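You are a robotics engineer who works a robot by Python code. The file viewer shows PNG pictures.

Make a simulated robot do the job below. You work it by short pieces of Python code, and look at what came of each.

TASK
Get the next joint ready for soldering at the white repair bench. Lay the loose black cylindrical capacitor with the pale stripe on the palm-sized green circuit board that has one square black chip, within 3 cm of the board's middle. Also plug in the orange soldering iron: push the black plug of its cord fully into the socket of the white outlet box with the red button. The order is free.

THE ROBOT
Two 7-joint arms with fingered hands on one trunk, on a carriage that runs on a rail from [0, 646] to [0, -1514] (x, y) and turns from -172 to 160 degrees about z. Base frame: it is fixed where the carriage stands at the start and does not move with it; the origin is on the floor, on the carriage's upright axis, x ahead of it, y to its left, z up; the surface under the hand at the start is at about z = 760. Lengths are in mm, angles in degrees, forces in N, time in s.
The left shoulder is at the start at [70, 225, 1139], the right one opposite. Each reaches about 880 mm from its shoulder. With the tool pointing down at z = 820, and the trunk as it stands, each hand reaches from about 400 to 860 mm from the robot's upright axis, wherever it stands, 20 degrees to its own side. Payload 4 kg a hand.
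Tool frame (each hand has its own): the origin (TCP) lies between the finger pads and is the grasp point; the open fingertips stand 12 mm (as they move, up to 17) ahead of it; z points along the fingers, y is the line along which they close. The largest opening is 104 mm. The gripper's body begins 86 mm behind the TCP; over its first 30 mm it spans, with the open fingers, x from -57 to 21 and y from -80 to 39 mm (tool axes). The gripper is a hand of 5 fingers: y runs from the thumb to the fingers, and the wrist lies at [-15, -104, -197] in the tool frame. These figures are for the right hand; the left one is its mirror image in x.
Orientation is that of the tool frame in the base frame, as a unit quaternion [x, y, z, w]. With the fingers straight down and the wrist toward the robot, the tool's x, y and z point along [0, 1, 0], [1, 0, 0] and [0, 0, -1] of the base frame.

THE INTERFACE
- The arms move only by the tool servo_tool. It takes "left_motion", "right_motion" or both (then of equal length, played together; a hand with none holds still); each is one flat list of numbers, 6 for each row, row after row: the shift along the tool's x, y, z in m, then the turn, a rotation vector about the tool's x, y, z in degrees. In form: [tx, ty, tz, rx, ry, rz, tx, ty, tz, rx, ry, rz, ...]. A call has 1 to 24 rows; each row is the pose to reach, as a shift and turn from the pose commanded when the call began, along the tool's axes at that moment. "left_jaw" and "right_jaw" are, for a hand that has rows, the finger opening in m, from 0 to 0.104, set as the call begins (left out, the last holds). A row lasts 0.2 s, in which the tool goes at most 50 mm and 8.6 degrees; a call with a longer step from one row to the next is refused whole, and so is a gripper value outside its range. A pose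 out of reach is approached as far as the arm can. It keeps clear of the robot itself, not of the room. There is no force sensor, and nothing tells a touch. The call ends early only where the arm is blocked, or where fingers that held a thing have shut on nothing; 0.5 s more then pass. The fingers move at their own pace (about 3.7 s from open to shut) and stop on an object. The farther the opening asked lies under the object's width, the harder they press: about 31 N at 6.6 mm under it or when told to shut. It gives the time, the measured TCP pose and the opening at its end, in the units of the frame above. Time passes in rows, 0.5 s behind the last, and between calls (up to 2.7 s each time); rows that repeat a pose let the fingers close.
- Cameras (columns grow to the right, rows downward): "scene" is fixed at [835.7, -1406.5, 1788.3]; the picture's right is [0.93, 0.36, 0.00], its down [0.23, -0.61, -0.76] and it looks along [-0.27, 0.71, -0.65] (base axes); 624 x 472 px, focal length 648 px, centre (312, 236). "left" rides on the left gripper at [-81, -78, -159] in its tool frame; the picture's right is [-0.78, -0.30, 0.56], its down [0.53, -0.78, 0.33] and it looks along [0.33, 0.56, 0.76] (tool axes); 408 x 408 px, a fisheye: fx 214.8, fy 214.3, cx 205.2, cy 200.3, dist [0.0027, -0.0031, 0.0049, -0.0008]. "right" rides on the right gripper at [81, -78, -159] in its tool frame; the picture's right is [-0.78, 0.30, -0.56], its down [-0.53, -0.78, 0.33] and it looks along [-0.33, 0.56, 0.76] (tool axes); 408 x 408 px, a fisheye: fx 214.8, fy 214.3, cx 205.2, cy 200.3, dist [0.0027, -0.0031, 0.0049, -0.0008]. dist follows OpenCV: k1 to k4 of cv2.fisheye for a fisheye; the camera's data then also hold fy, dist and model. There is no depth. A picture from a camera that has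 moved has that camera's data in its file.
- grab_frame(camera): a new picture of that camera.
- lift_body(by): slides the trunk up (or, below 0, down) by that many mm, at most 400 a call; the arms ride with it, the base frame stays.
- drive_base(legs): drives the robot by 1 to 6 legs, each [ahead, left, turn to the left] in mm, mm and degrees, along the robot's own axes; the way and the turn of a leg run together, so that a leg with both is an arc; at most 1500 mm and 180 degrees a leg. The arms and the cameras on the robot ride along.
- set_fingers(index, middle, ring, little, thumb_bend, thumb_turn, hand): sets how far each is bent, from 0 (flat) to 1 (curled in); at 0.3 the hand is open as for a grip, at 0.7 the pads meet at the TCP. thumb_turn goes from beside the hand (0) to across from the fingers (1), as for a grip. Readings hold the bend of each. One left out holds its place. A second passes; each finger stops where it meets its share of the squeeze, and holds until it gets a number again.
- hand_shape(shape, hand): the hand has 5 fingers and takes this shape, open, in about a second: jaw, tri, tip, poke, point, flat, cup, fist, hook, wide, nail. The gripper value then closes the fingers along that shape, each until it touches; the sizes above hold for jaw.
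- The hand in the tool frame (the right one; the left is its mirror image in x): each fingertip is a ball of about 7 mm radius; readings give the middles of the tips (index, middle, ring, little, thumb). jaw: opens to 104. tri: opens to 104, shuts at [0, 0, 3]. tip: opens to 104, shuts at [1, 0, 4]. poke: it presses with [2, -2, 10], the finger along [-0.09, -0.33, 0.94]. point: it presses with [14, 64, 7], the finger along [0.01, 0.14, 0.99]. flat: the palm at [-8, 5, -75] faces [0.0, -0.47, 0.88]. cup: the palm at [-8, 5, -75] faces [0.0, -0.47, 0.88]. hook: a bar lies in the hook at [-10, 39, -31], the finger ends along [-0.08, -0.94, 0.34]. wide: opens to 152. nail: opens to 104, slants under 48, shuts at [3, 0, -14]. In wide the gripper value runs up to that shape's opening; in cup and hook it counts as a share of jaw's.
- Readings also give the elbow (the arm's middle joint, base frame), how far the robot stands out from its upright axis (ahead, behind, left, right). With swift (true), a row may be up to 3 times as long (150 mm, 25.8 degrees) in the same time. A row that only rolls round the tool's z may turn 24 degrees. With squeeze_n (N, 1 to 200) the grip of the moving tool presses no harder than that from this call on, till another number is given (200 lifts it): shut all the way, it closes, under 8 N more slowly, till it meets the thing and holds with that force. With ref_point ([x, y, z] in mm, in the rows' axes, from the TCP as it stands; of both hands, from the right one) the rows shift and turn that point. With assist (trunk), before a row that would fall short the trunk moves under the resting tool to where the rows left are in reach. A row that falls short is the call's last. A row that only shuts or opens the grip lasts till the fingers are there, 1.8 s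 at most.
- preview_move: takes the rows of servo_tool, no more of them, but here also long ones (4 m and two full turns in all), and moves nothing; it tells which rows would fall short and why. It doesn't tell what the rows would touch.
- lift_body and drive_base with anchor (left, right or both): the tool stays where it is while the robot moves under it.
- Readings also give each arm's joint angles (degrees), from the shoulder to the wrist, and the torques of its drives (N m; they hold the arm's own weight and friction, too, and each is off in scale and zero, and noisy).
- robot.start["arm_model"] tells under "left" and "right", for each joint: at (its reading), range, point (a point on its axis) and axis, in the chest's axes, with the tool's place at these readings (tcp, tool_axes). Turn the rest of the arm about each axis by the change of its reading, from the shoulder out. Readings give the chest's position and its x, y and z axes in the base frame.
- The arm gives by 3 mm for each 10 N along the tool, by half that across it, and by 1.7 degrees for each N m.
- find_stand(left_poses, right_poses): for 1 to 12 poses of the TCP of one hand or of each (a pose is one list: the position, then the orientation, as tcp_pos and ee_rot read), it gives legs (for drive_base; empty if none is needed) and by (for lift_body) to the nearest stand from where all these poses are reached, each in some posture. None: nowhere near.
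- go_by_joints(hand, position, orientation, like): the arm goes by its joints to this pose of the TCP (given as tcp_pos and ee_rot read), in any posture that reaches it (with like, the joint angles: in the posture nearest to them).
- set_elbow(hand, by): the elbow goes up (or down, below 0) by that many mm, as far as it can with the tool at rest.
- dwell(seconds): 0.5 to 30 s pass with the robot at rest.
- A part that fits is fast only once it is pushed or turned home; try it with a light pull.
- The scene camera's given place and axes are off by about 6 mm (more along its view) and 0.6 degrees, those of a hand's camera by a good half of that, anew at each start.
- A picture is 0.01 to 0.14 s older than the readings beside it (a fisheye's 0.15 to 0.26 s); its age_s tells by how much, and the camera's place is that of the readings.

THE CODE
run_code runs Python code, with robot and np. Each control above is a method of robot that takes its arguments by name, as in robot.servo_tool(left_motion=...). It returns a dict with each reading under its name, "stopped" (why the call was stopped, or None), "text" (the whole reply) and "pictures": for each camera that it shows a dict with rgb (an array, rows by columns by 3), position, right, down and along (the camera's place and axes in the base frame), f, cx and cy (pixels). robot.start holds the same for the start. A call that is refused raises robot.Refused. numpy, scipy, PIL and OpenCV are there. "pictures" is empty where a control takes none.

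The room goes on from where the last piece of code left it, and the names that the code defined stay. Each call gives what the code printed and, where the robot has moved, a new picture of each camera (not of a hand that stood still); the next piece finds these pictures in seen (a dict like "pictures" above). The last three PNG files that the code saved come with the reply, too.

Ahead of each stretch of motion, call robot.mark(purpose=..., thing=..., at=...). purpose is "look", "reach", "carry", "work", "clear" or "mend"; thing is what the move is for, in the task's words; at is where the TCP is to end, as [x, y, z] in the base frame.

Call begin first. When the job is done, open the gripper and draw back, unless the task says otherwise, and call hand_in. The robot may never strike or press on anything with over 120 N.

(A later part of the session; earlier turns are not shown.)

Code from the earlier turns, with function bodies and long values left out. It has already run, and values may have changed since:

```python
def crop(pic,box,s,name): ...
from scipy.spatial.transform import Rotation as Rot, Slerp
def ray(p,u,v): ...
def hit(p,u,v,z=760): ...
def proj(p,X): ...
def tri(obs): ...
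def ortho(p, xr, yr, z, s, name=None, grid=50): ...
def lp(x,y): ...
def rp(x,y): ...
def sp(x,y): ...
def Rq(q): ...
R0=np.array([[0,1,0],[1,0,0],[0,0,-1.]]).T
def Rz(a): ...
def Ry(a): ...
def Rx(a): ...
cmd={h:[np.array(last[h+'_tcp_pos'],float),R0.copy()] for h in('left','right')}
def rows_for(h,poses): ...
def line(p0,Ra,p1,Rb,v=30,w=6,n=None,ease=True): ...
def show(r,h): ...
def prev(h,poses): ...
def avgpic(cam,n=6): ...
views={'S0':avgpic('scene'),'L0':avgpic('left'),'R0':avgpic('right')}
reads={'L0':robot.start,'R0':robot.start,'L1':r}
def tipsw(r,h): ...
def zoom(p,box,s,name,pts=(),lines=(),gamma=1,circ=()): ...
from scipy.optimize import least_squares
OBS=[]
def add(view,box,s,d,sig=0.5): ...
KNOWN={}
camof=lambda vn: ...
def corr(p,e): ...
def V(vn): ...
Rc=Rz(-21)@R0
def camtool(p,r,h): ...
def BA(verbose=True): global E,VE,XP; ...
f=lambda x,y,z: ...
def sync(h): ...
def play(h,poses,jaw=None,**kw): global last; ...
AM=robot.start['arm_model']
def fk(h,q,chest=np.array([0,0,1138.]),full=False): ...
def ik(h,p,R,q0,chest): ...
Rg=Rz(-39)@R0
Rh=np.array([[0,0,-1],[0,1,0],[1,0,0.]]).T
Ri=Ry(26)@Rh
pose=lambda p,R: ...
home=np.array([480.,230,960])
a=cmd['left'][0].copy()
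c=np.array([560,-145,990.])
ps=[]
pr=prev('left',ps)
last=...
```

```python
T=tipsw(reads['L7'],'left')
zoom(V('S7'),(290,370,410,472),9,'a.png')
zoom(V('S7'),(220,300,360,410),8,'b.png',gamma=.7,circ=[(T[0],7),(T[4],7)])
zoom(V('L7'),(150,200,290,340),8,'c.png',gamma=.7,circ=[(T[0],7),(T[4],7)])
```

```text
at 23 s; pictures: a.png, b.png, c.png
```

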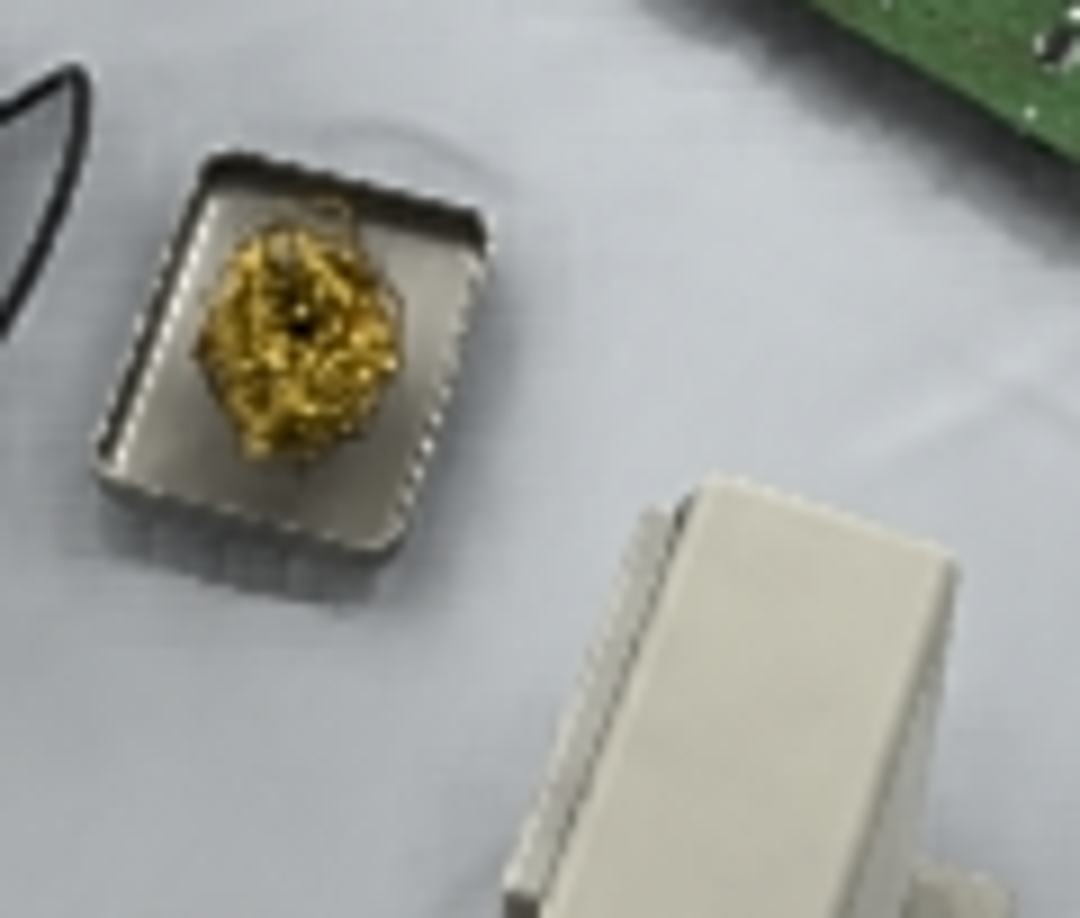

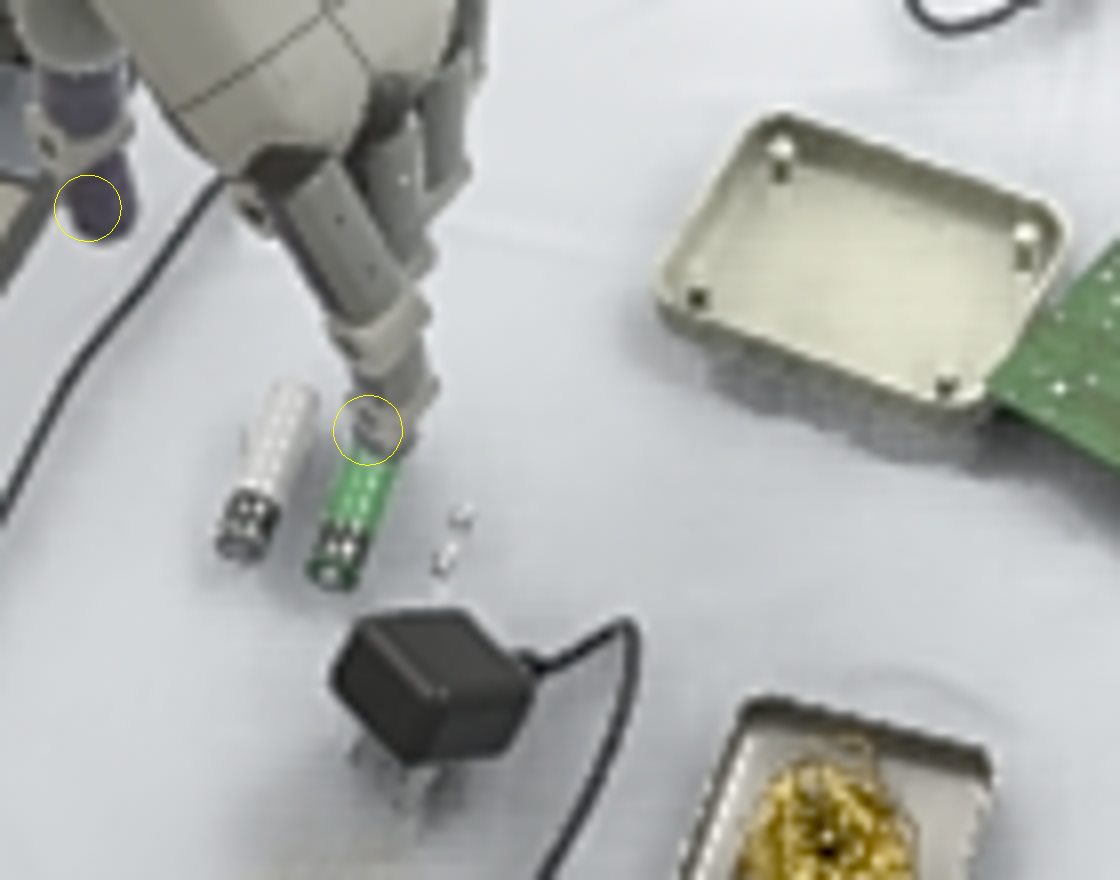

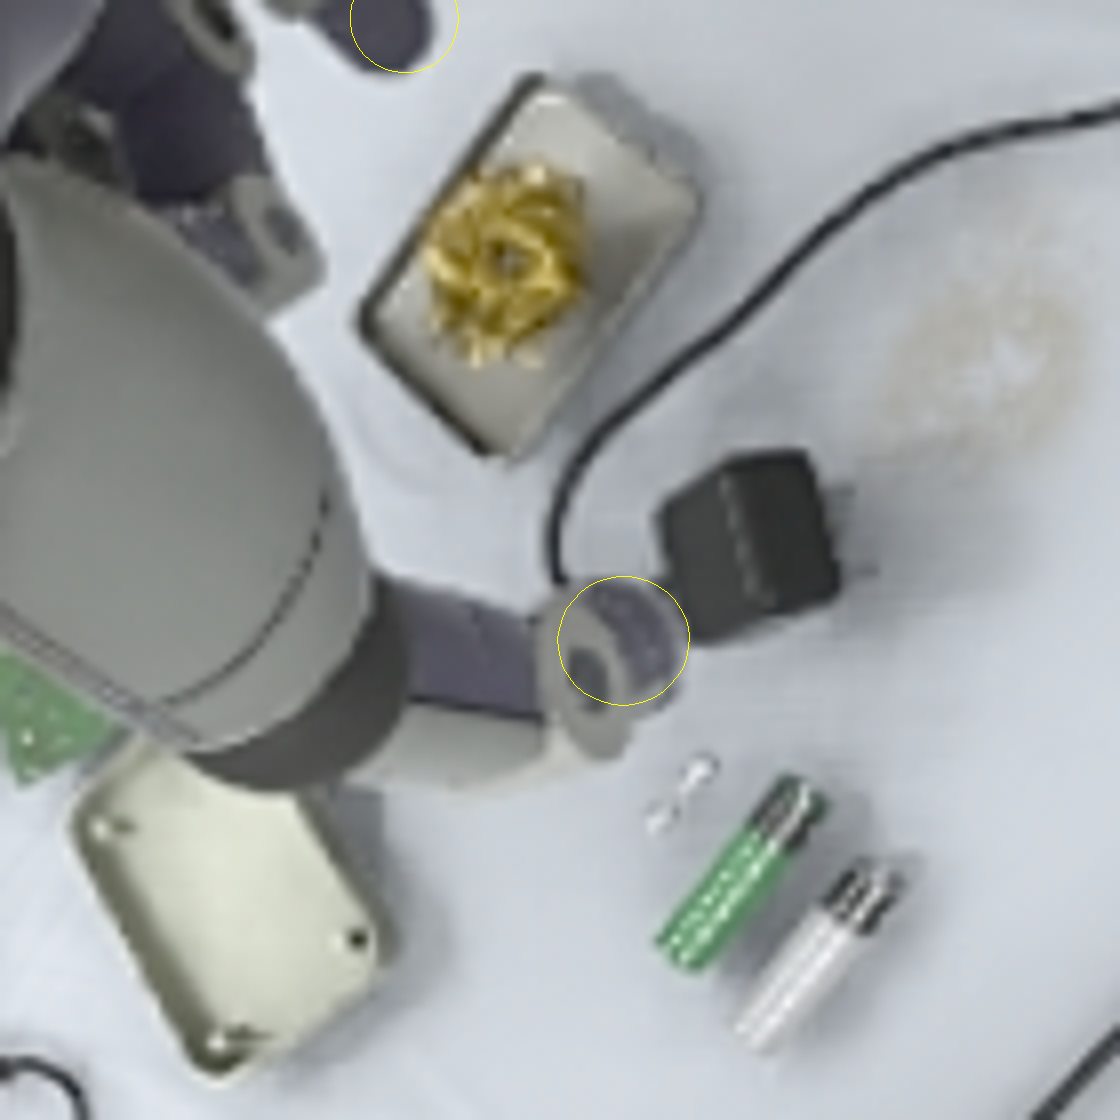

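```python
add('L7',(155,90),11,{'s_h1':(549,806),'s_h2':(615,722),'s_lamp':(739,348),'s_red':(819,434),'s_scTR':(780,175),'s_scTL':(283,801),'s_scBR':(1004,466),'s_bTL':(118,720),'s_bTR':(618,86),'s_pTR':(592,477),'s_pTL':(302,848),'s_pBR':(818,704),'s_pBL':(560,1018)},0.4)
add('R7',(10,35),16,{'s_h1':(213,520),'s_h2':(263,552),'s_lamp':(506,564),'s_red':(487,675),'s_scTR':(601,549),'s_scTL':(169,276),'s_bTL':(328,133),'s_bTR':(800,425),'s_pTR':(368,443),'s_pTL':(133,300),'s_pBR':(355,766)},0.4)
add('S7',(290,370),9,{'s_bTL':(958,558),'s_pTR':(505,890),'s_pTL':(645,508),'s_scTL':(682,512)},0.6)
add('S7',(220,300),8,{'t_p1':(697,298),'t_p2':(946,386),'t_f1':(461,517),'t_f2':(443,566),'t_g1':(333,575),'t_w1':(241,546),'t_wool':(829,835),'L7t':(99,206),'L7i':(381,428)},0.6)
add('L7',(150,200),8,{'t_p1':(356,938),'t_f1':(661,818),'t_f2':(701,769),'t_g1':(808,794),'t_w1':(884,875),'t_wool':(508,261),'L7i':(391,22)},0.7)
KNOWN['L7i']=(T[0],2.2);KNOWN['L7t']=(T[4],2.5)
add('L7',(0,0),3,{'c_corner':(1034,272),'c_bench':(1209,650),'c_handle':(684,72)},1)
add('R7',(0,0),3,{'c_corner':(27,347),'c_handle':(424,208)},1)
add('R0',(170,190),6,{'c_bench':(526,877)},1)
BA(('s_','t_','c_','L7'))
```

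```text
E [[-2.16 -0.47 -5.61 -0.4  -0.23 -0.2 ]
 [-1.27  0.32 -4.86 -0.44  0.12  0.25]
 [ 0.3   2.73  0.   -0.27  0.16 -0.1 ]] sd [[3.45 3.23 4.2  0.13 0.14 0.21]
 [1.06 1.16 1.42 0.21 0.16 0.15]
 [1.81 2.31 2.07 0.21 0.19 0.17]] rms 0.4532899706304219
{'L0': array([ 0.32,  0.46,  0.37, -0.11,  0.01,  0.06]), 'L1': array([ 0.32,  0.58,  0.2 , -0.15, -0.01, -0.06]), 'L2': array([-0.97,  0.05, -1.25,  0.  , -0.06, -0.04]), 'L4': array([-0.19, -1.03,  0.  ,  0.11,  0.02,  0.08]), 'L7': array([ 0.16, -0.14,  0.06,  0.02,  0.08,  0.05]), 'R0': array([ 0.05,  0.27, -0.09, -0.06, -0.  , -0.02]), 'R7': array([ 0.  ,  0.09,  0.09, -0.02,  0.06, -0.02])}
L7i [ 522.25 -806.9   954.11] [1.28 1.23 1.52] {'S7': (-0.4, 0.3), 'L7': (-0.3, 0.1)}
L7t [ 442.98 -775.15  956.45] [1.65 1.87 2.12] {'S7': (-0.1, 0.0)}
c_bench [ 339.89 -980.48  760.74] [2.35 4.66 9.24] {'L7': (-0.0, -0.0), 'R0': (0.0, 0.0)}
c_corner [  491.88 -1045.15   895.62] [2.12 2.56 2.91] {'L7': (-0.5, -0.3), 'R7': (-0.5, 0.7)}
c_handle [  871.62 -1198.25   907.67] [5.29 3.14 4.18] {'L7': (-0.1, -0.1), 'R7': (-0.1, 0.2)}
s_bTL [ 749.86 -813.44  865.6 ] [1.71 1.75 2.25] {'L7': (-0.1, -0.0), 'R7': (0.3, 0.6), 'S7': (-0.1, -0.4)}
s_bTR [ 748.81 -969.08  866.63] [2.33 1.78 2.48] {'L7': (0.1, 0.1), 'R7': (0.1, -0.2)}
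s_h1 [ 692.3  -849.32  816.36] [2.41 1.72 2.87] {'L7': (0.1, 0.0), 'R7': (0.1, -0.2)}
s_h2 [ 690.79 -868.97  817.89] [2.33 1.7  2.77] {'L7': (0.0, 0.0), 'R7': (0.0, -0.0)}
s_lamp [ 700.51 -936.88  842.58] [2.17 1.69 2.48] {'L7': (0.0, 0.0), 'R7': (0.0, -0.0)}
s_pBR [ 692.56 -899.    774.83] [2.37 1.77 3.04] {'L7': (0.1, 0.1), 'R7': (0.1, -0.2)}
s_pTL [ 693.56 -817.39  856.45] [1.7  1.67 2.22] {'L7': (0.3, -0.2), 'R7': (-0.2, 0.2), 'S7': (0.6, -0.6)}
s_pTR [ 693.85 -899.2   856.5 ] [1.66 1.59 2.13] {'L7': (-0.0, -0.2), 'R7': (-0.1, 0.4), 'S7': (0.2, -0.2)}
s_red [ 697.01 -936.7   816.53] [2.21 1.72 2.64] {'L7': (0.1, 0.0), 'R7': (0.0, -0.1)}
s_scTL [ 700.31 -821.03  861.25] [1.63 1.64 2.16] {'L7': (-0.2, 0.0), 'R7': (-0.2, -0.1), 'S7': (-0.1, 0.4)}
s_scTR [ 700.57 -964.45  860.73] [2.1  1.69 2.36] {'L7': (0.1, 0.0), 'R7': (0.0, -0.1)}
t_f1 [ 479.98 -683.58  759.35] [1.57 2.67 4.13] {'S7': (0.1, -0.1), 'L7': (0.2, -0.1)}
t_f2 [ 481.62 -698.58  758.73] [1.56 2.53 4.03] {'S7': (0.1, -0.1), 'L7': (0.2, -0.1)}
t_g1 [ 458.84 -714.12  762.75] [1.58 2.45 4.12] {'S7': (-0.1, 0.1), 'L7': (-0.1, 0.0)}
t_p1 [ 510.67 -601.86  765.77] [1.55 3.26 4.13] {'S7': (0.1, -0.2), 'L7': (0.3, -0.2)}
t_w1 [ 433.8  -713.85  762.04] [1.63 2.55 4.43] {'S7': (-0.1, 0.1), 'L7': (-0.2, 0.0)}
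t_wool [ 600.83 -750.52  776.38] [1.72 2.11 3.37] {'S7': (-0.4, 0.5), 'L7': (-1.5, 0.3)}
at 23 s; pictures: none, as the robot has not moved
```

```python
from scipy.ndimage import map_coordinates
def gray(p): return p['rgb'].astype(float).mean(-1)
def sdbox(Pl,h,r):
    q=np.abs(Pl)-(np.array(h)-r); return np.linalg.norm(np.maximum(q,0),axis=-1)+np.minimum(q.max(-1),0)-r
def contour(p,c,angs,rmax=25,thr=None):
    g=gray(p); out=[]
    for a in angs:
        rr=np.arange(0,rmax,.05); u=c[0]+rr*np.cos(np.radians(a)); v=c[1]+rr*np.sin(np.radians(a))
        val=map_coordinates(g,[v,u],order=1)
        i=np.where((val>thr)&(rr>5))[0]
        if len(i): out.append((u[i[0]],v[i[0]]))
    return np.array(out)
def silres(p,uv,C,R,h,r):
    o=np.array(p['position']); D=np.array([ray(p,*x) for x in uv]); t0=D@(C-o)
    t=t0[:,None]+np.linspace(-30,30,241)[None]
    Pw=o+D[:,None]*t[...,None]
    return sdbox((Pw-C)@R,h,r).min(1)
# plug frame: x = cord direction, y = pin row, z = pins
cS=contour(views['S7'],(273.5,385),[a for a in range(0,360,6) if not(335<a<358)],thr=105)
cL=contour(views['L7'],(243,267.5),[a for a in range(0,360,6) if not(115<a<180)],thr=100)
Rp0=Rz(-39)@R0@Ry(-26)
print(Rp0)
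pinobs=[('S7',0,250+257/18-.5,365+545/18-.5),('S7',1,250+352/18-.5,365+650/18-.5),('L7',0,215+487/11-.5,240+343/11-.5),('L7',1,215+455/11-.5,240+235/11-.5)]
def fplug(x):
    C=x[:3];R=Rp0@Rot.from_rotvec(x[3:6],degrees=True).as_matrix();h=x[6:9];r=x[9]
    res=[silres(V('S7'),cS,C,R,h,r)/.5,silres(V('L7'),cL,C+x[12:15],R,h,r)/.5,x[12:15]/1.0,[(r-3)/1,(x[10])/4,(x[11]-19)/2]]
    for vn,i,u,v in pinobs:
        res.append((proj(V(vn),C+(x[12:15] if vn[0]=='L' else 0)+R@[x[10],9.5*(2*i-1),h[2]+x[11]])-[u,v])/.7)
    return np.concatenate(res)
s=least_squares(fplug,[503,-750,785,0,0,0,16,16,12,3,0,19,0,0,0],loss='soft_l1',diff_step=None)
print(s.x,np.sqrt(np.mean(s.fun**2)),s.fun[-8:],np.sqrt(np.diag(np.linalg.inv(s.jac.T@s.jac))))
PC=s.x[:3];PR=Rp0@Rot.from_rotvec(s.x[3:6],degrees=True).as_matrix();PH=s.x[6:9];px=s.x[10];pl=s.x[11]
print(PR,[PC+PR@[px,9.5*i,PH[2]+pl] for i in(-1,1)],PC+PR@[PH[0],0,PH[2]])
def pluglines(C,R,h=None,px_=None,pl_=None):
    h=PH if h is None else h; a=px if px_ is None else px_; l=pl if pl_ is None else pl_
    Ls=[]
    for ax in range(3):
        for s1 in(-1,1):
            for s2 in(-1,1):
                v=np.roll([1,s1,s2],ax)*h; w=np.roll([-1,s1,s2],ax)*h; Ls.append([C+R@v,C+R@w])
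    for i in(-1,1): Ls.append([C+R@[a,9.5*i,h[2]],C+R@[a,9.5*i,h[2]+l]])
    return Ls
zoom(V('S7'),(250,365,310,415),18,'a.png',gamma=.6,lines=pluglines(PC,PR))
zoom(V('L7'),(220,245,270,290),20,'b.png',gamma=.6,lines=pluglines(PC,PR))
```

```text
[[ 0.57  0.78 -0.28]
 [ 0.7  -0.63 -0.34]
 [-0.44  0.   -0.9 ]]
[ 500.66 -751.15  776.35   -5.31   -5.22   -8.19   15.55   16.93   16.59
   -2.52   -2.26    9.16    0.86    1.23   -0.49] 2.9890991393665374 [ 0.02  1.99  1.03  2.88 -0.23 -0.57 -0.16 -0.72] [0.68 1.28 2.01 0.5  0.58 0.46 0.19 0.16 0.2  9.29 2.21 2.3  1.33 0.94
 1.11]
[[ 0.42  0.87 -0.24]
 [ 0.74 -0.49 -0.46]
 [-0.52  0.01 -0.85]] [array([ 485.12, -759.99,  755.4 ]), array([ 501.7 , -769.28,  755.65])] [ 503.19 -747.22  754.1 ]
at 23 s; pictures: a.png, b.png
```

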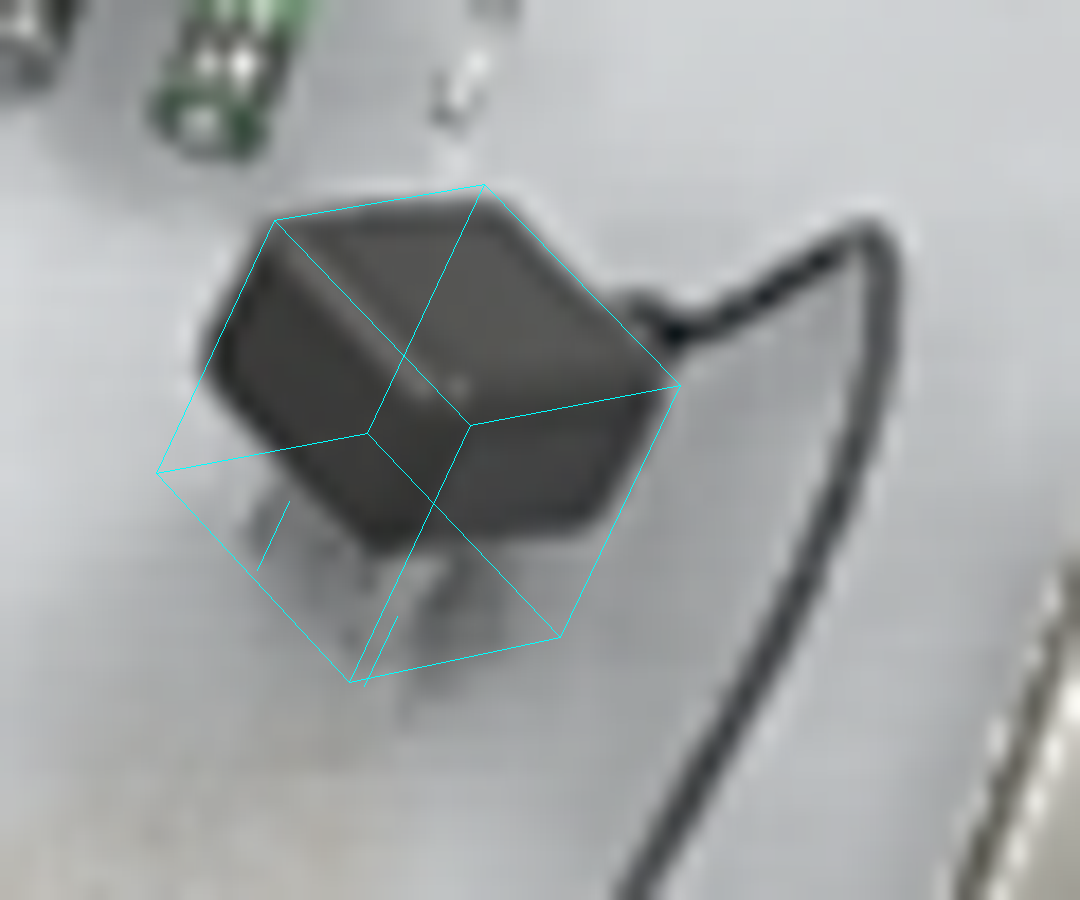

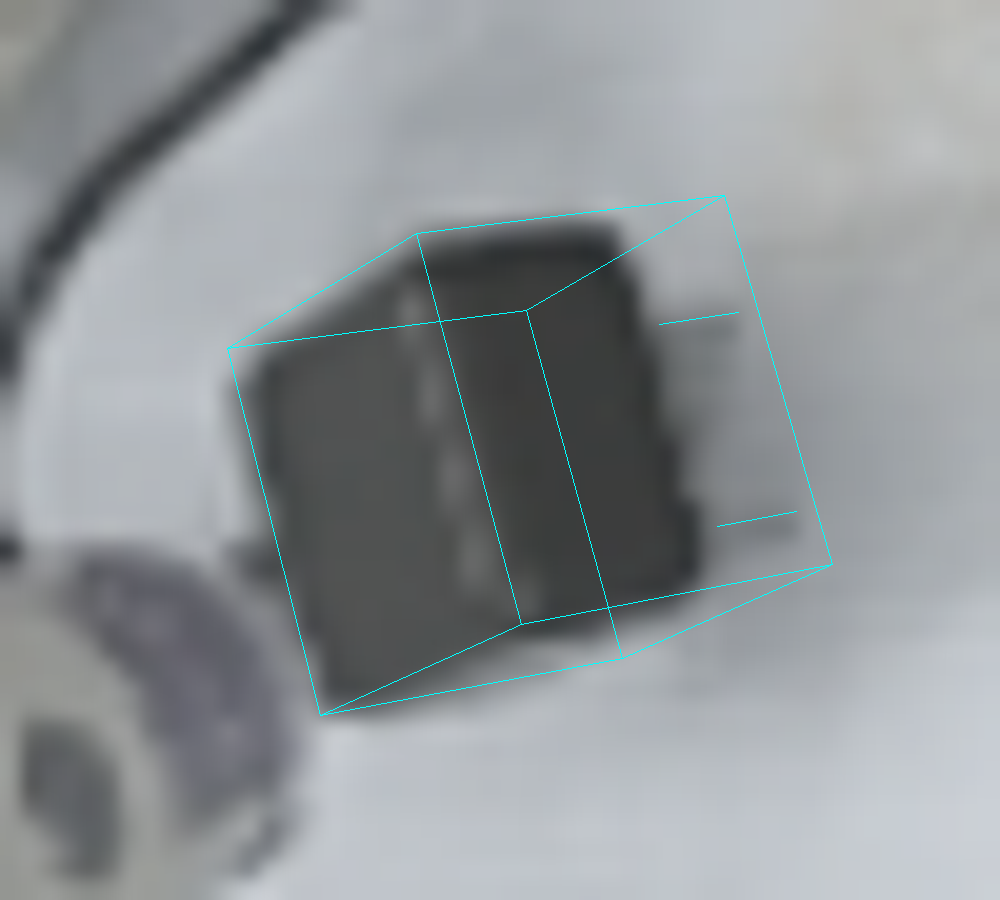

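```python
def contour(p,c,angs,rmax=25,thr=None,rmin=5):
    g=gray(p); out=[]
    for a in angs:
        rr=np.arange(0,rmax,.05); u=c[0]+rr*np.cos(np.radians(a)); v=c[1]+rr*np.sin(np.radians(a))
        val=map_coordinates(g,[v,u],order=3)
        i=np.where((val>thr)&(rr>rmin))[0]
        if len(i):
            i=i[0]; lo=val[max(i-30,0):i+1].min(); hi=val[i:i+30].max(); j=max(i-20,0)+np.argmax(val[max(i-20,0):i+31]>(lo+hi)/2)
            out.append((u[j],v[j]))
    return np.array(out)
cS=contour(views['S7'],(273.5,385),[a for a in range(0,360,6) if not(335<a<358)],thr=55)
cL=contour(views['L7'],(243,267.5),[a for a in range(0,360,6) if not(125<a<170)],thr=55)
s=least_squares(fplug,[503,-750,785,0,0,0,16,16,12,3,0,19,0,0,0],loss='soft_l1',diff_step=None)
print(s.x,np.sqrt(np.mean(s.fun**2)),s.fun[-8:],np.sqrt(np.diag(np.linalg.inv(s.jac.T@s.jac))))
PC=s.x[:3];PR=Rp0@Rot.from_rotvec(s.x[3:6],degrees=True).as_matrix();PH=s.x[6:9];px=s.x[10];pl=s.x[11]
print(PR,[PC+PR@[px,9.5*i,PH[2]+pl] for i in(-1,1)],PC+PR@[PH[0],0,PH[2]])
zoom(V('S7'),(250,365,310,415),18,'a.png',gamma=.6,lines=pluglines(PC,PR))
zoom(V('L7'),(220,245,270,290),20,'b.png',gamma=.6,lines=pluglines(PC,PR))
```

```text
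[ 501.69 -748.79  783.58   -5.39   -8.13   -8.18   18.06   16.43   10.15
    1.8    -1.65   19.29   -0.61    0.13    0.3 ] 3.5710732049092977 [-0.31 -0.21  0.72  0.7  -0.24 -0.4  -0.23 -0.76] [0.48 0.94 1.43 0.78 1.01 0.57 0.41 0.27 0.37 1.02 1.6  1.14 0.98 0.67
 0.95]
[[ 0.41  0.87 -0.27]
 [ 0.72 -0.49 -0.49]
 [-0.56  0.01 -0.83]] [array([ 484.85, -759.9 ,  760.06]), array([ 501.43, -769.18,  760.25])] [ 506.35 -740.83  765.04]
at 23 s; pictures: a.png, b.png
```

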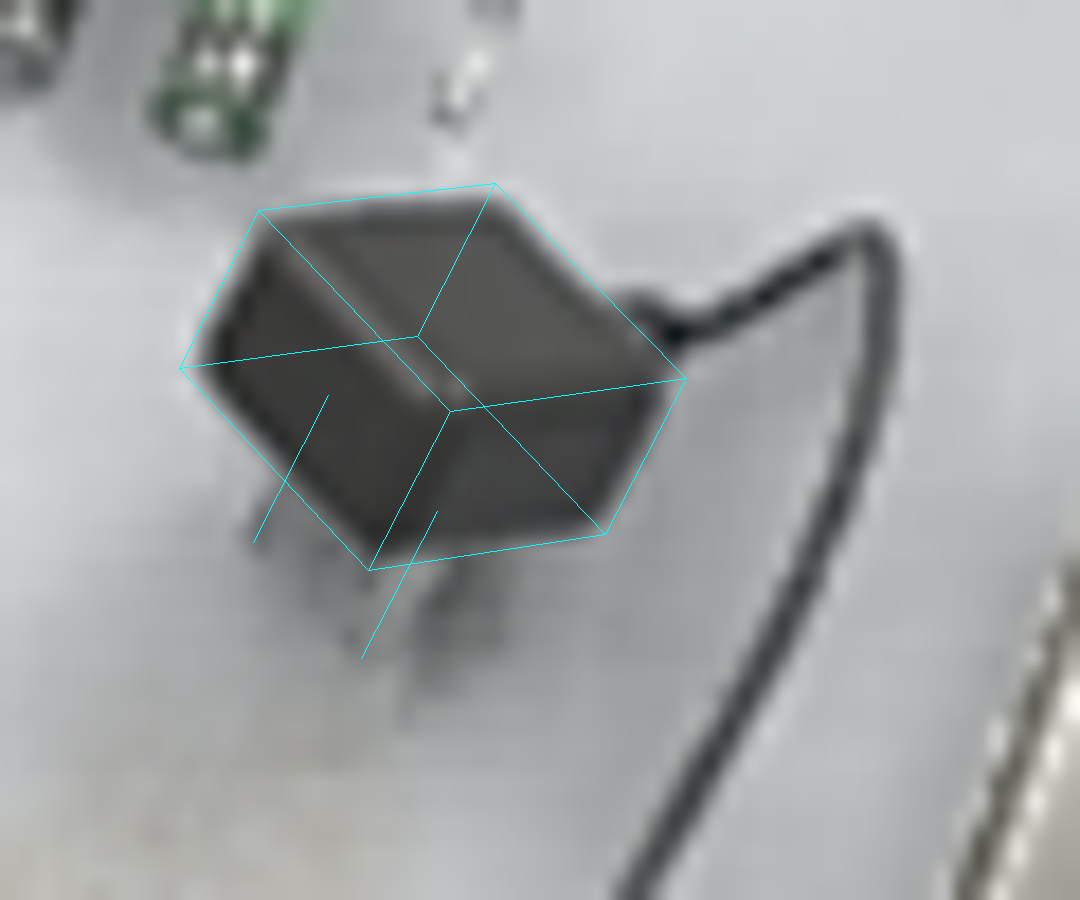

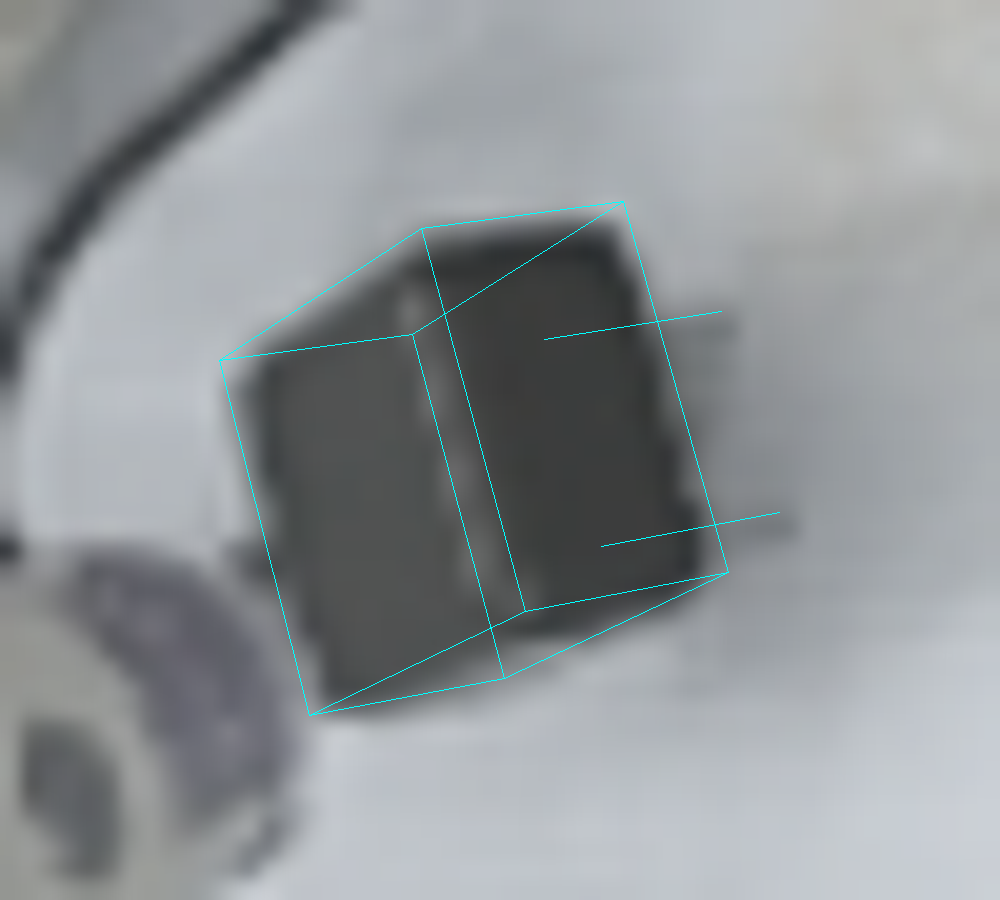

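```python
yaw=np.degrees(np.arctan2(PR[1,1],PR[0,1])); tilt=np.degrees(np.arcsin(-PR[2,0])); print(yaw,tilt)
Rg=Rz(yaw)@R0@Ry(-tilt+28)
gp=PC+PR@[0,0,-2.3]-Rg@[2.5,0,7]
print(gp)
pre=gp-Rg@[0,0,52]
robot.mark(purpose='reach',thing='black plug of the soldering iron',at=[float(x) for x in gp])
r=robot.hand_shape(shape='tri',hand='left'); last=r; show(r,'left')
r=play('left',line(*cmd['left'],pre,Rg,n=7),jaw=52)
def snap(i,r,right=False):
    views['L%d'%i]=avgpic('left'); views['S%d'%i]=avgpic('scene'); reads['L%d'%i]=r
    if right: views['R%d'%i]=avgpic('right')
    cmds[i]=(cmd['left'][0].copy(),cmd['left'][1].copy())
cmds={}
snap(8,r)
T=tipsw(r,'left'); print(T)
zoom(V('L8'),(170,180,290,310),9,'a.png',gamma=.6,lines=pluglines(PC,PR),circ=[(T[0],7),(T[1],7),(T[4],7)])
zoom(V('S8'),(230,320,320,415),11,'b.png',gamma=.6,circ=[(T[0],7),(T[1],7),(T[4],7)])
zoom(V('L8'),(0,0,408,408),3,'c.png')
```

```text
-29.225578566496193 34.199919790087684
[ 501.46 -749.16  792.71]
t 23.6 stop None pos [483.7, -792.7, 958.4] q [0.827, 0.562, 0.0, -0.001] w 96.6
 cmd [ 482.  -791.9  958. ] roterr [ 0.06 -0.09 -0.  ]
 j [77.0, 70.1, -71.8, 128.4, 67.5, -67.9, 39.7] tq [5.77, 2.21, 7.76, -0.82, -0.67, 0.47, 0.14] elb [205.9, -482.5, 1115.3] chest [-0.1, -1016.9, 1138.6]
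 tips [[-8.7, 58.1, 3.4], [8.6, 54.1, 4.9], [25.0, -7.6, -55.5], [35.9, -8.3, -61.9], [0.5, -58.5, 1.8]]
t 25.8 stop None pos [505.0, -744.5, 844.4] q [0.862, 0.504, -0.045, 0.029] w 52.2
 cmd [ 504.2  -744.26  844.41] roterr [-0.07 -0.26 -0.13]
 j [62.9, 73.9, -76.7, 113.7, 75.3, -43.8, 14.5] tq [5.27, 5.2, 8.6, -0.08, -0.38, 0.52, 0.02] elb [177.4, -474.4, 1091.7] chest [-0.2, -1016.9, 1138.6]
 tips [[-9.5, 32.3, 3.7], [8.9, 33.4, 3.8], [25.0, -7.6, -55.5], [36.0, -7.7, -60.7], [-0.4, -33.8, 2.4]]
noise 3.822274633857714
noise 1.0824861565631319
[[ 528.34 -768.92  841.89]
 [ 538.27 -753.53  839.83]
 [ 513.26 -713.82  896.88]
 [ 518.79 -703.75  900.87]
 [ 475.23 -728.51  841.9 ]]
at 26 s; pictures: scene, left, a.png, b.png, c.png
```

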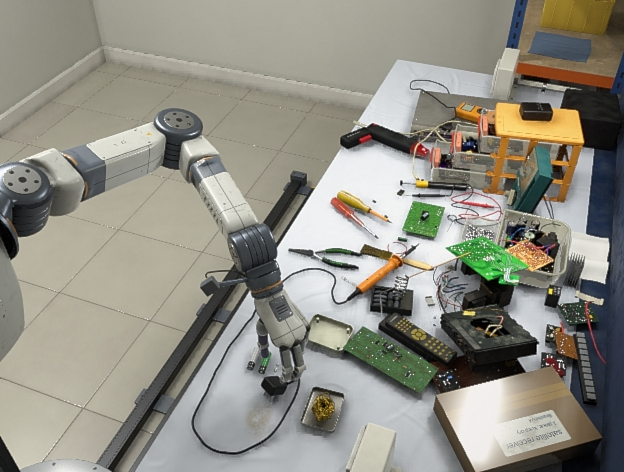

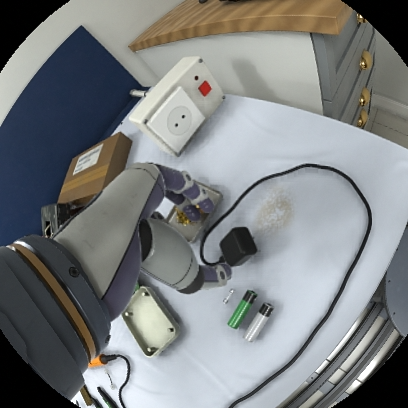

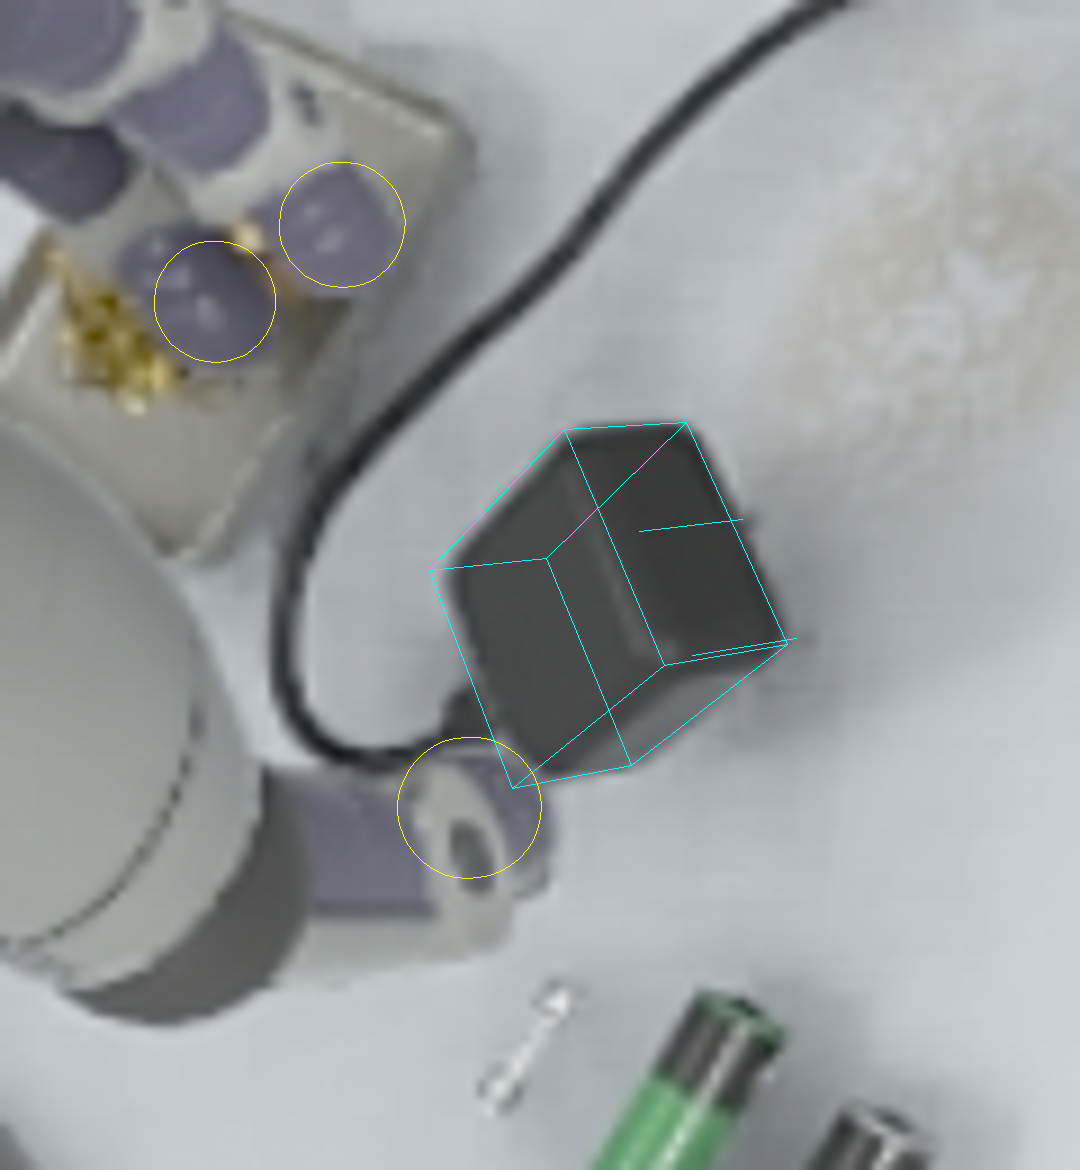

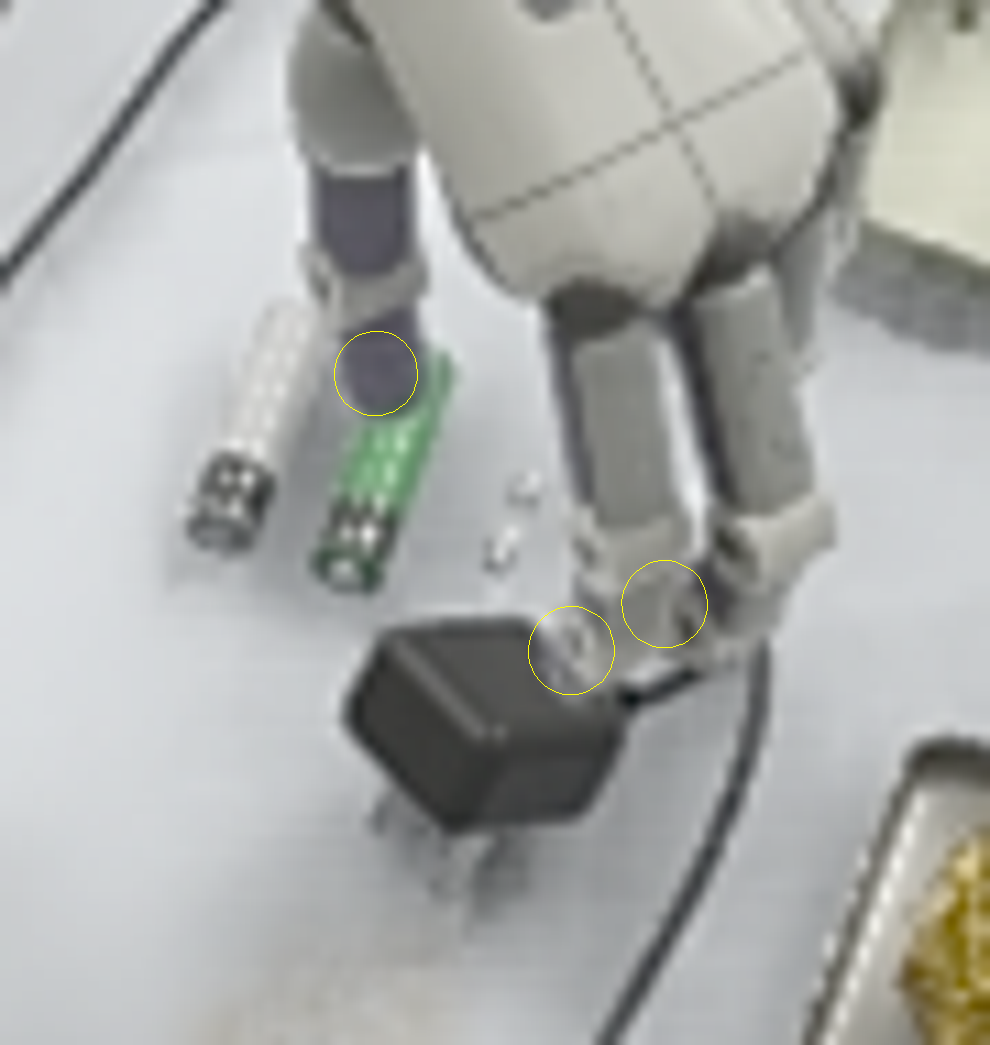

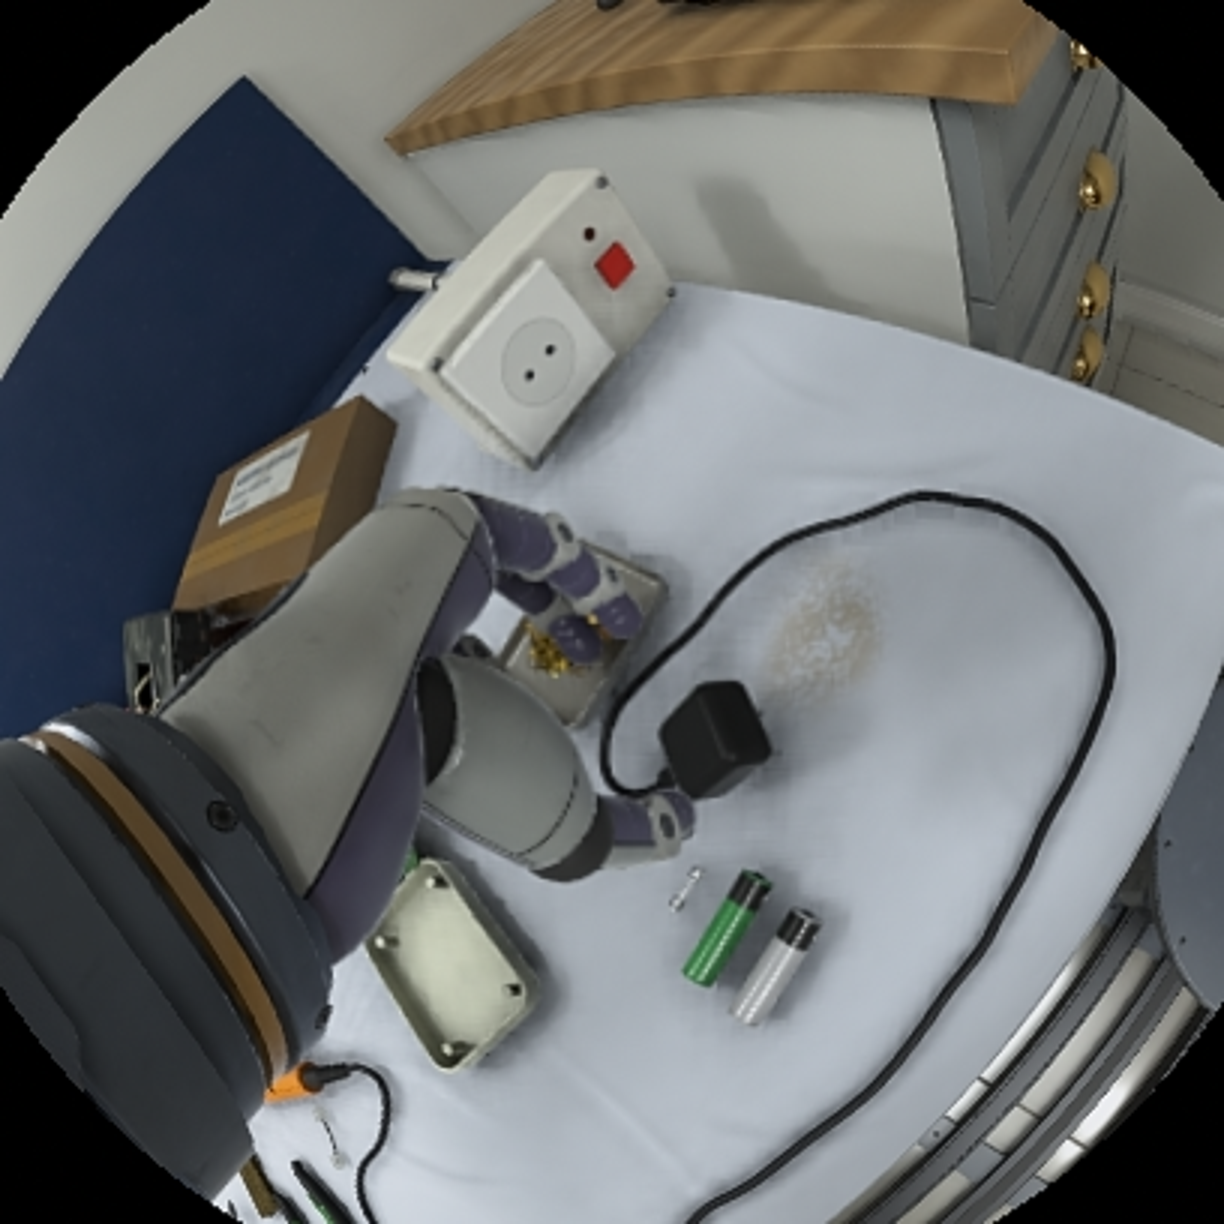

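```python
def blob(p,u,v,rad=2.6):
    g=gray(p)
    for it in range(4):
        yy,xx=np.mgrid[int(v)-8:int(v)+9,int(u)-8:int(u)+9]; d=np.hypot(xx-u,yy-v); val=g[yy,xx]
        bg=np.median(val[(d>rad+.3)&(d<rad+2)]); w=np.clip(bg*0.93-val,0,None)*(d<=rad+.3)
        u,v=(w*xx).sum()/w.sum(),(w*yy).sum()/w.sum()
    return u,v
def addblob(vn,d,s=3,box=(0,0),rad=2.6,sig=0.25):
    global OBS
    for k,(x,y) in d.items():
        u,v=blob(views[vn],box[0]+x/s-.5,box[1]+y/s-.5,rad); OBS=[o for o in OBS if not(o[0]==vn and o[1]==k)]; OBS.append((vn,k,u,v,sig))
addblob('L8',{'s_h1':(529,375),'s_h2':(550,350),'s_lamp':(589,234),'s_scTR':(602,182)})
addblob('L7',{'s_h1':(549,806),'s_h2':(615,722),'s_lamp':(739,348),'s_scTR':(780,175)},11,(155,90))
add('L8',(0,0),3,{'s_red':(615,265),'s_scTL':(438,363),'s_scBR':(671,292),'t_p1':(514,989),'c_corner':(1008,53)},0.6)
add('L8',(170,180),9,{'t_f1':(499,1094),'t_f2':(557,1000),'L8i':(339,229),'L8m':(216,303)},0.7)
add('S8',(230,320),11,{'L8t':(378,372)},0.7)
KNOWN['L8i']=(T[0],1.8);KNOWN['L8m']=(T[1],1.8);KNOWN['L8t']=(T[4],2.2)
KNOWN['t_f1']=(np.array([480,-684,761.7]),np.array([50,50,1.5]))
BA(('s_','t_','c_','L8'))
def lum(p): return p
cL8=contour(views['L8'],(238,246),[a for a in range(0,360,5) if not(100<a<158)],thr=60,rmin=10)
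def fplug(x):
    C=x[:3];R=Rp0@Rot.from_rotvec(x[3:6],degrees=True).as_matrix();h=x[6:9];r=x[9]
    res=[silres(V('S7'),cS,C,R,h,r)/.5,silres(V('L7'),cL,C+x[12:15],R,h,r)/.5,silres(V('L8'),cL8,C+x[15:18],R,h,r)/.35,x[12:18]/.5,[(r-3)/1,(x[10])/4,(x[11]-19)/2]]
    for vn,i,u,v in pinobs:
        res.append((proj(V(vn),C+(x[12:15] if vn[0]=='L' else 0)+R@[x[10],9.5*(2*i-1),h[2]+x[11]])-[u,v])/.7)
    return np.concatenate(res)
x=np.r_[s.x[:15],0,0,0]
s=least_squares(fplug,x,loss='cauchy')
print(s.x,np.median(np.abs(s.fun)),(np.abs(s.fun)>3).sum(),np.sqrt(np.diag(np.linalg.inv(s.jac.T@s.jac))))
PC=s.x[:3];PR=Rp0@Rot.from_rotvec(s.x[3:6],degrees=True).as_matrix();PH=s.x[6:9];prad=s.x[9];px=s.x[10];pl=s.x[11]
yaw=np.degrees(np.arctan2(PR[1,1],PR[0,1])); tilt=np.degrees(np.arcsin(-PR[2,0])); print(yaw,tilt,PR)
zoom(V('L8'),(210,220,270,275),18,'a.png',gamma=.6,lines=pluglines(PC,PR))
zoom(V('L8'),(210,220,270,275),18,'b.png',gamma=.6)
```

```text
E [[-2.67 -0.41 -5.31 -0.39 -0.21 -0.12]
 [-1.37  0.34 -4.6  -0.4   0.14  0.28]
 [ 0.24  2.71  0.15 -0.27  0.15 -0.08]] sd [[3.47 3.19 3.72 0.13 0.14 0.18]
 [0.97 1.05 1.36 0.19 0.16 0.14]
 [1.79 2.27 2.05 0.21 0.19 0.16]] rms 0.4339498555845806
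{'L0': array([ 0.34,  0.49,  0.38, -0.13,  0.01,  0.06]), 'L1': array([ 0.31,  0.65,  0.12, -0.16, -0.  , -0.06]), 'L2': array([-0.97,  0.1 , -1.35, -0.  , -0.06, -0.04]), 'L4': array([-0.13, -1.03, -0.09,  0.1 ,  0.02,  0.08]), 'L7': array([ 0.12, -0.35, -0.18,  0.06,  0.07,  0.05]), 'L8': array([-0.05,  0.07,  0.48, -0.01,  0.01, -0.  ]), 'R0': array([ 0.05,  0.27, -0.05, -0.06,  0.01, -0.01]), 'R7': array([-0.01,  0.08,  0.06, -0.02,  0.04, -0.02])}
L8i [ 528.41 -768.45  841.92] [1.32 0.98 1.56] {'L8': (0.0, -0.1)}
L8m [ 538.18 -753.55  839.76] [1.35 0.99 1.55] {'L8': (-0.0, -0.0)}
L8t [ 475.1  -728.2   842.17] [1.43 1.63 1.91] {'S8': (0.0, 0.1)}
c_bench [ 339.94 -981.34  759.5 ] [2.22 4.53 9.16] {'L7': (0.0, 0.0), 'R0': (-0.0, -0.0)}
c_corner [  491.76 -1045.3    896.29] [1.56 2.4  1.92] {'L7': (-0.4, -0.3), 'R7': (-0.5, 0.7), 'L8': (-0.0, 0.0)}
c_handle [  870.45 -1198.44   908.72] [5.04 3.01 3.87] {'L7': (-0.1, -0.1), 'R7': (-0.0, 0.1)}
s_bTL [ 749.34 -814.23  866.58] [1.52 1.33 1.76] {'L7': (-0.1, -0.0), 'R7': (0.3, 0.6), 'S7': (-0.1, -0.4)}
s_bTR [ 748.19 -969.55  867.62] [2.15 1.48 2.07] {'L7': (0.2, 0.1), 'R7': (0.1, -0.3)}
s_h1 [ 690.78 -850.37  817.93] [1.84 1.14 1.78] {'R7': (-0.1, -0.1), 'L8': (-0.0, 0.1), 'L7': (0.0, -0.1)}
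s_h2 [ 690.91 -869.29  817.95] [1.81 1.17 1.77] {'R7': (0.1, 0.0), 'L8': (0.0, -0.1), 'L7': (-0.0, 0.1)}
s_lamp [ 699.67 -937.33  843.61] [1.72 1.28 1.7 ] {'R7': (-0.1, -0.0), 'L8': (-0.0, 0.0), 'L7': (0.0, -0.0)}
s_pBR [ 692.05 -899.58  776.07] [2.22 1.43 2.57] {'L7': (0.2, 0.1), 'R7': (0.1, -0.3)}
s_pTL [ 693.11 -818.12  857.46] [1.52 1.28 1.72] {'L7': (0.3, -0.2), 'R7': (-0.1, 0.1), 'S7': (0.6, -0.6)}
s_pTR [ 693.35 -899.76  857.5 ] [1.44 1.24 1.65] {'L7': (0.0, -0.2), 'R7': (-0.1, 0.3), 'S7': (0.3, -0.2)}
s_red [ 696.16 -937.3   818.09] [1.88 1.37 1.97] {'L7': (0.1, -0.1), 'R7': (0.0, -0.2), 'L8': (-0.0, 0.2)}
s_scBR [ 700.46 -964.7   767.88] [4.41 2.55 4.47] {'L7': (-0.1, -0.0), 'L8': (0.1, 0.0)}
s_scTL [ 699.76 -821.91  862.39] [1.42 1.15 1.53] {'L7': (-0.1, -0.0), 'R7': (-0.1, -0.1), 'S7': (-0.2, 0.4), 'L8': (-0.1, 0.2)}
s_scTR [ 700.05 -965.07  861.16] [1.69 1.32 1.68] {'R7': (0.1, 0.0), 'L8': (0.0, -0.0), 'L7': (-0.0, 0.1)}
t_f1 [ 479.86 -684.8   761.41] [1.16 1.27 1.36] {'S7': (-0.0, -0.2), 'L7': (0.3, 0.0), 'L8': (-0.2, -0.1)}
t_f2 [ 481.69 -700.12  760.96] [1.18 1.44 2.6 ] {'S7': (-0.0, -0.1), 'L7': (0.3, -0.2), 'L8': (-0.2, 0.1)}
t_g1 [ 459.01 -715.21  764.75] [1.34 2.   3.32] {'S7': (-0.1, 0.1), 'L7': (-0.1, 0.0)}
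t_p1 [ 510.72 -602.33  767.22] [1.24 2.12 2.69] {'S7': (0.2, -0.4), 'L7': (0.1, 0.2), 'L8': (0.2, -0.2)}
t_w1 [ 434.08 -714.98  764.19] [1.38 2.1  3.58] {'S7': (-0.1, 0.1), 'L7': (-0.2, 0.0)}
t_wool [ 600.59 -751.43  777.83] [1.54 1.73 2.82] {'S7': (-0.4, 0.5), 'L7': (-1.5, 0.3)}
[ 501.51 -749.44  784.95   -5.34   -9.62   -8.04   19.21   17.05   11.26
    4.96   -0.51   18.59   -0.23    0.17   -0.     -2.18   -0.7     3.38] 0.3610969577922739 26 [0.29 0.55 0.83 0.68 0.76 0.45 0.29 0.22 0.27 0.72 1.73 1.2  0.57 0.39
 0.47 0.77 0.55 1.46]
-29.369487968706107 35.67922612908331 [[ 0.4   0.87 -0.28]
 [ 0.71 -0.49 -0.51]
 [-0.58  0.01 -0.81]]
at 26 s; pictures: a.png, b.png
```

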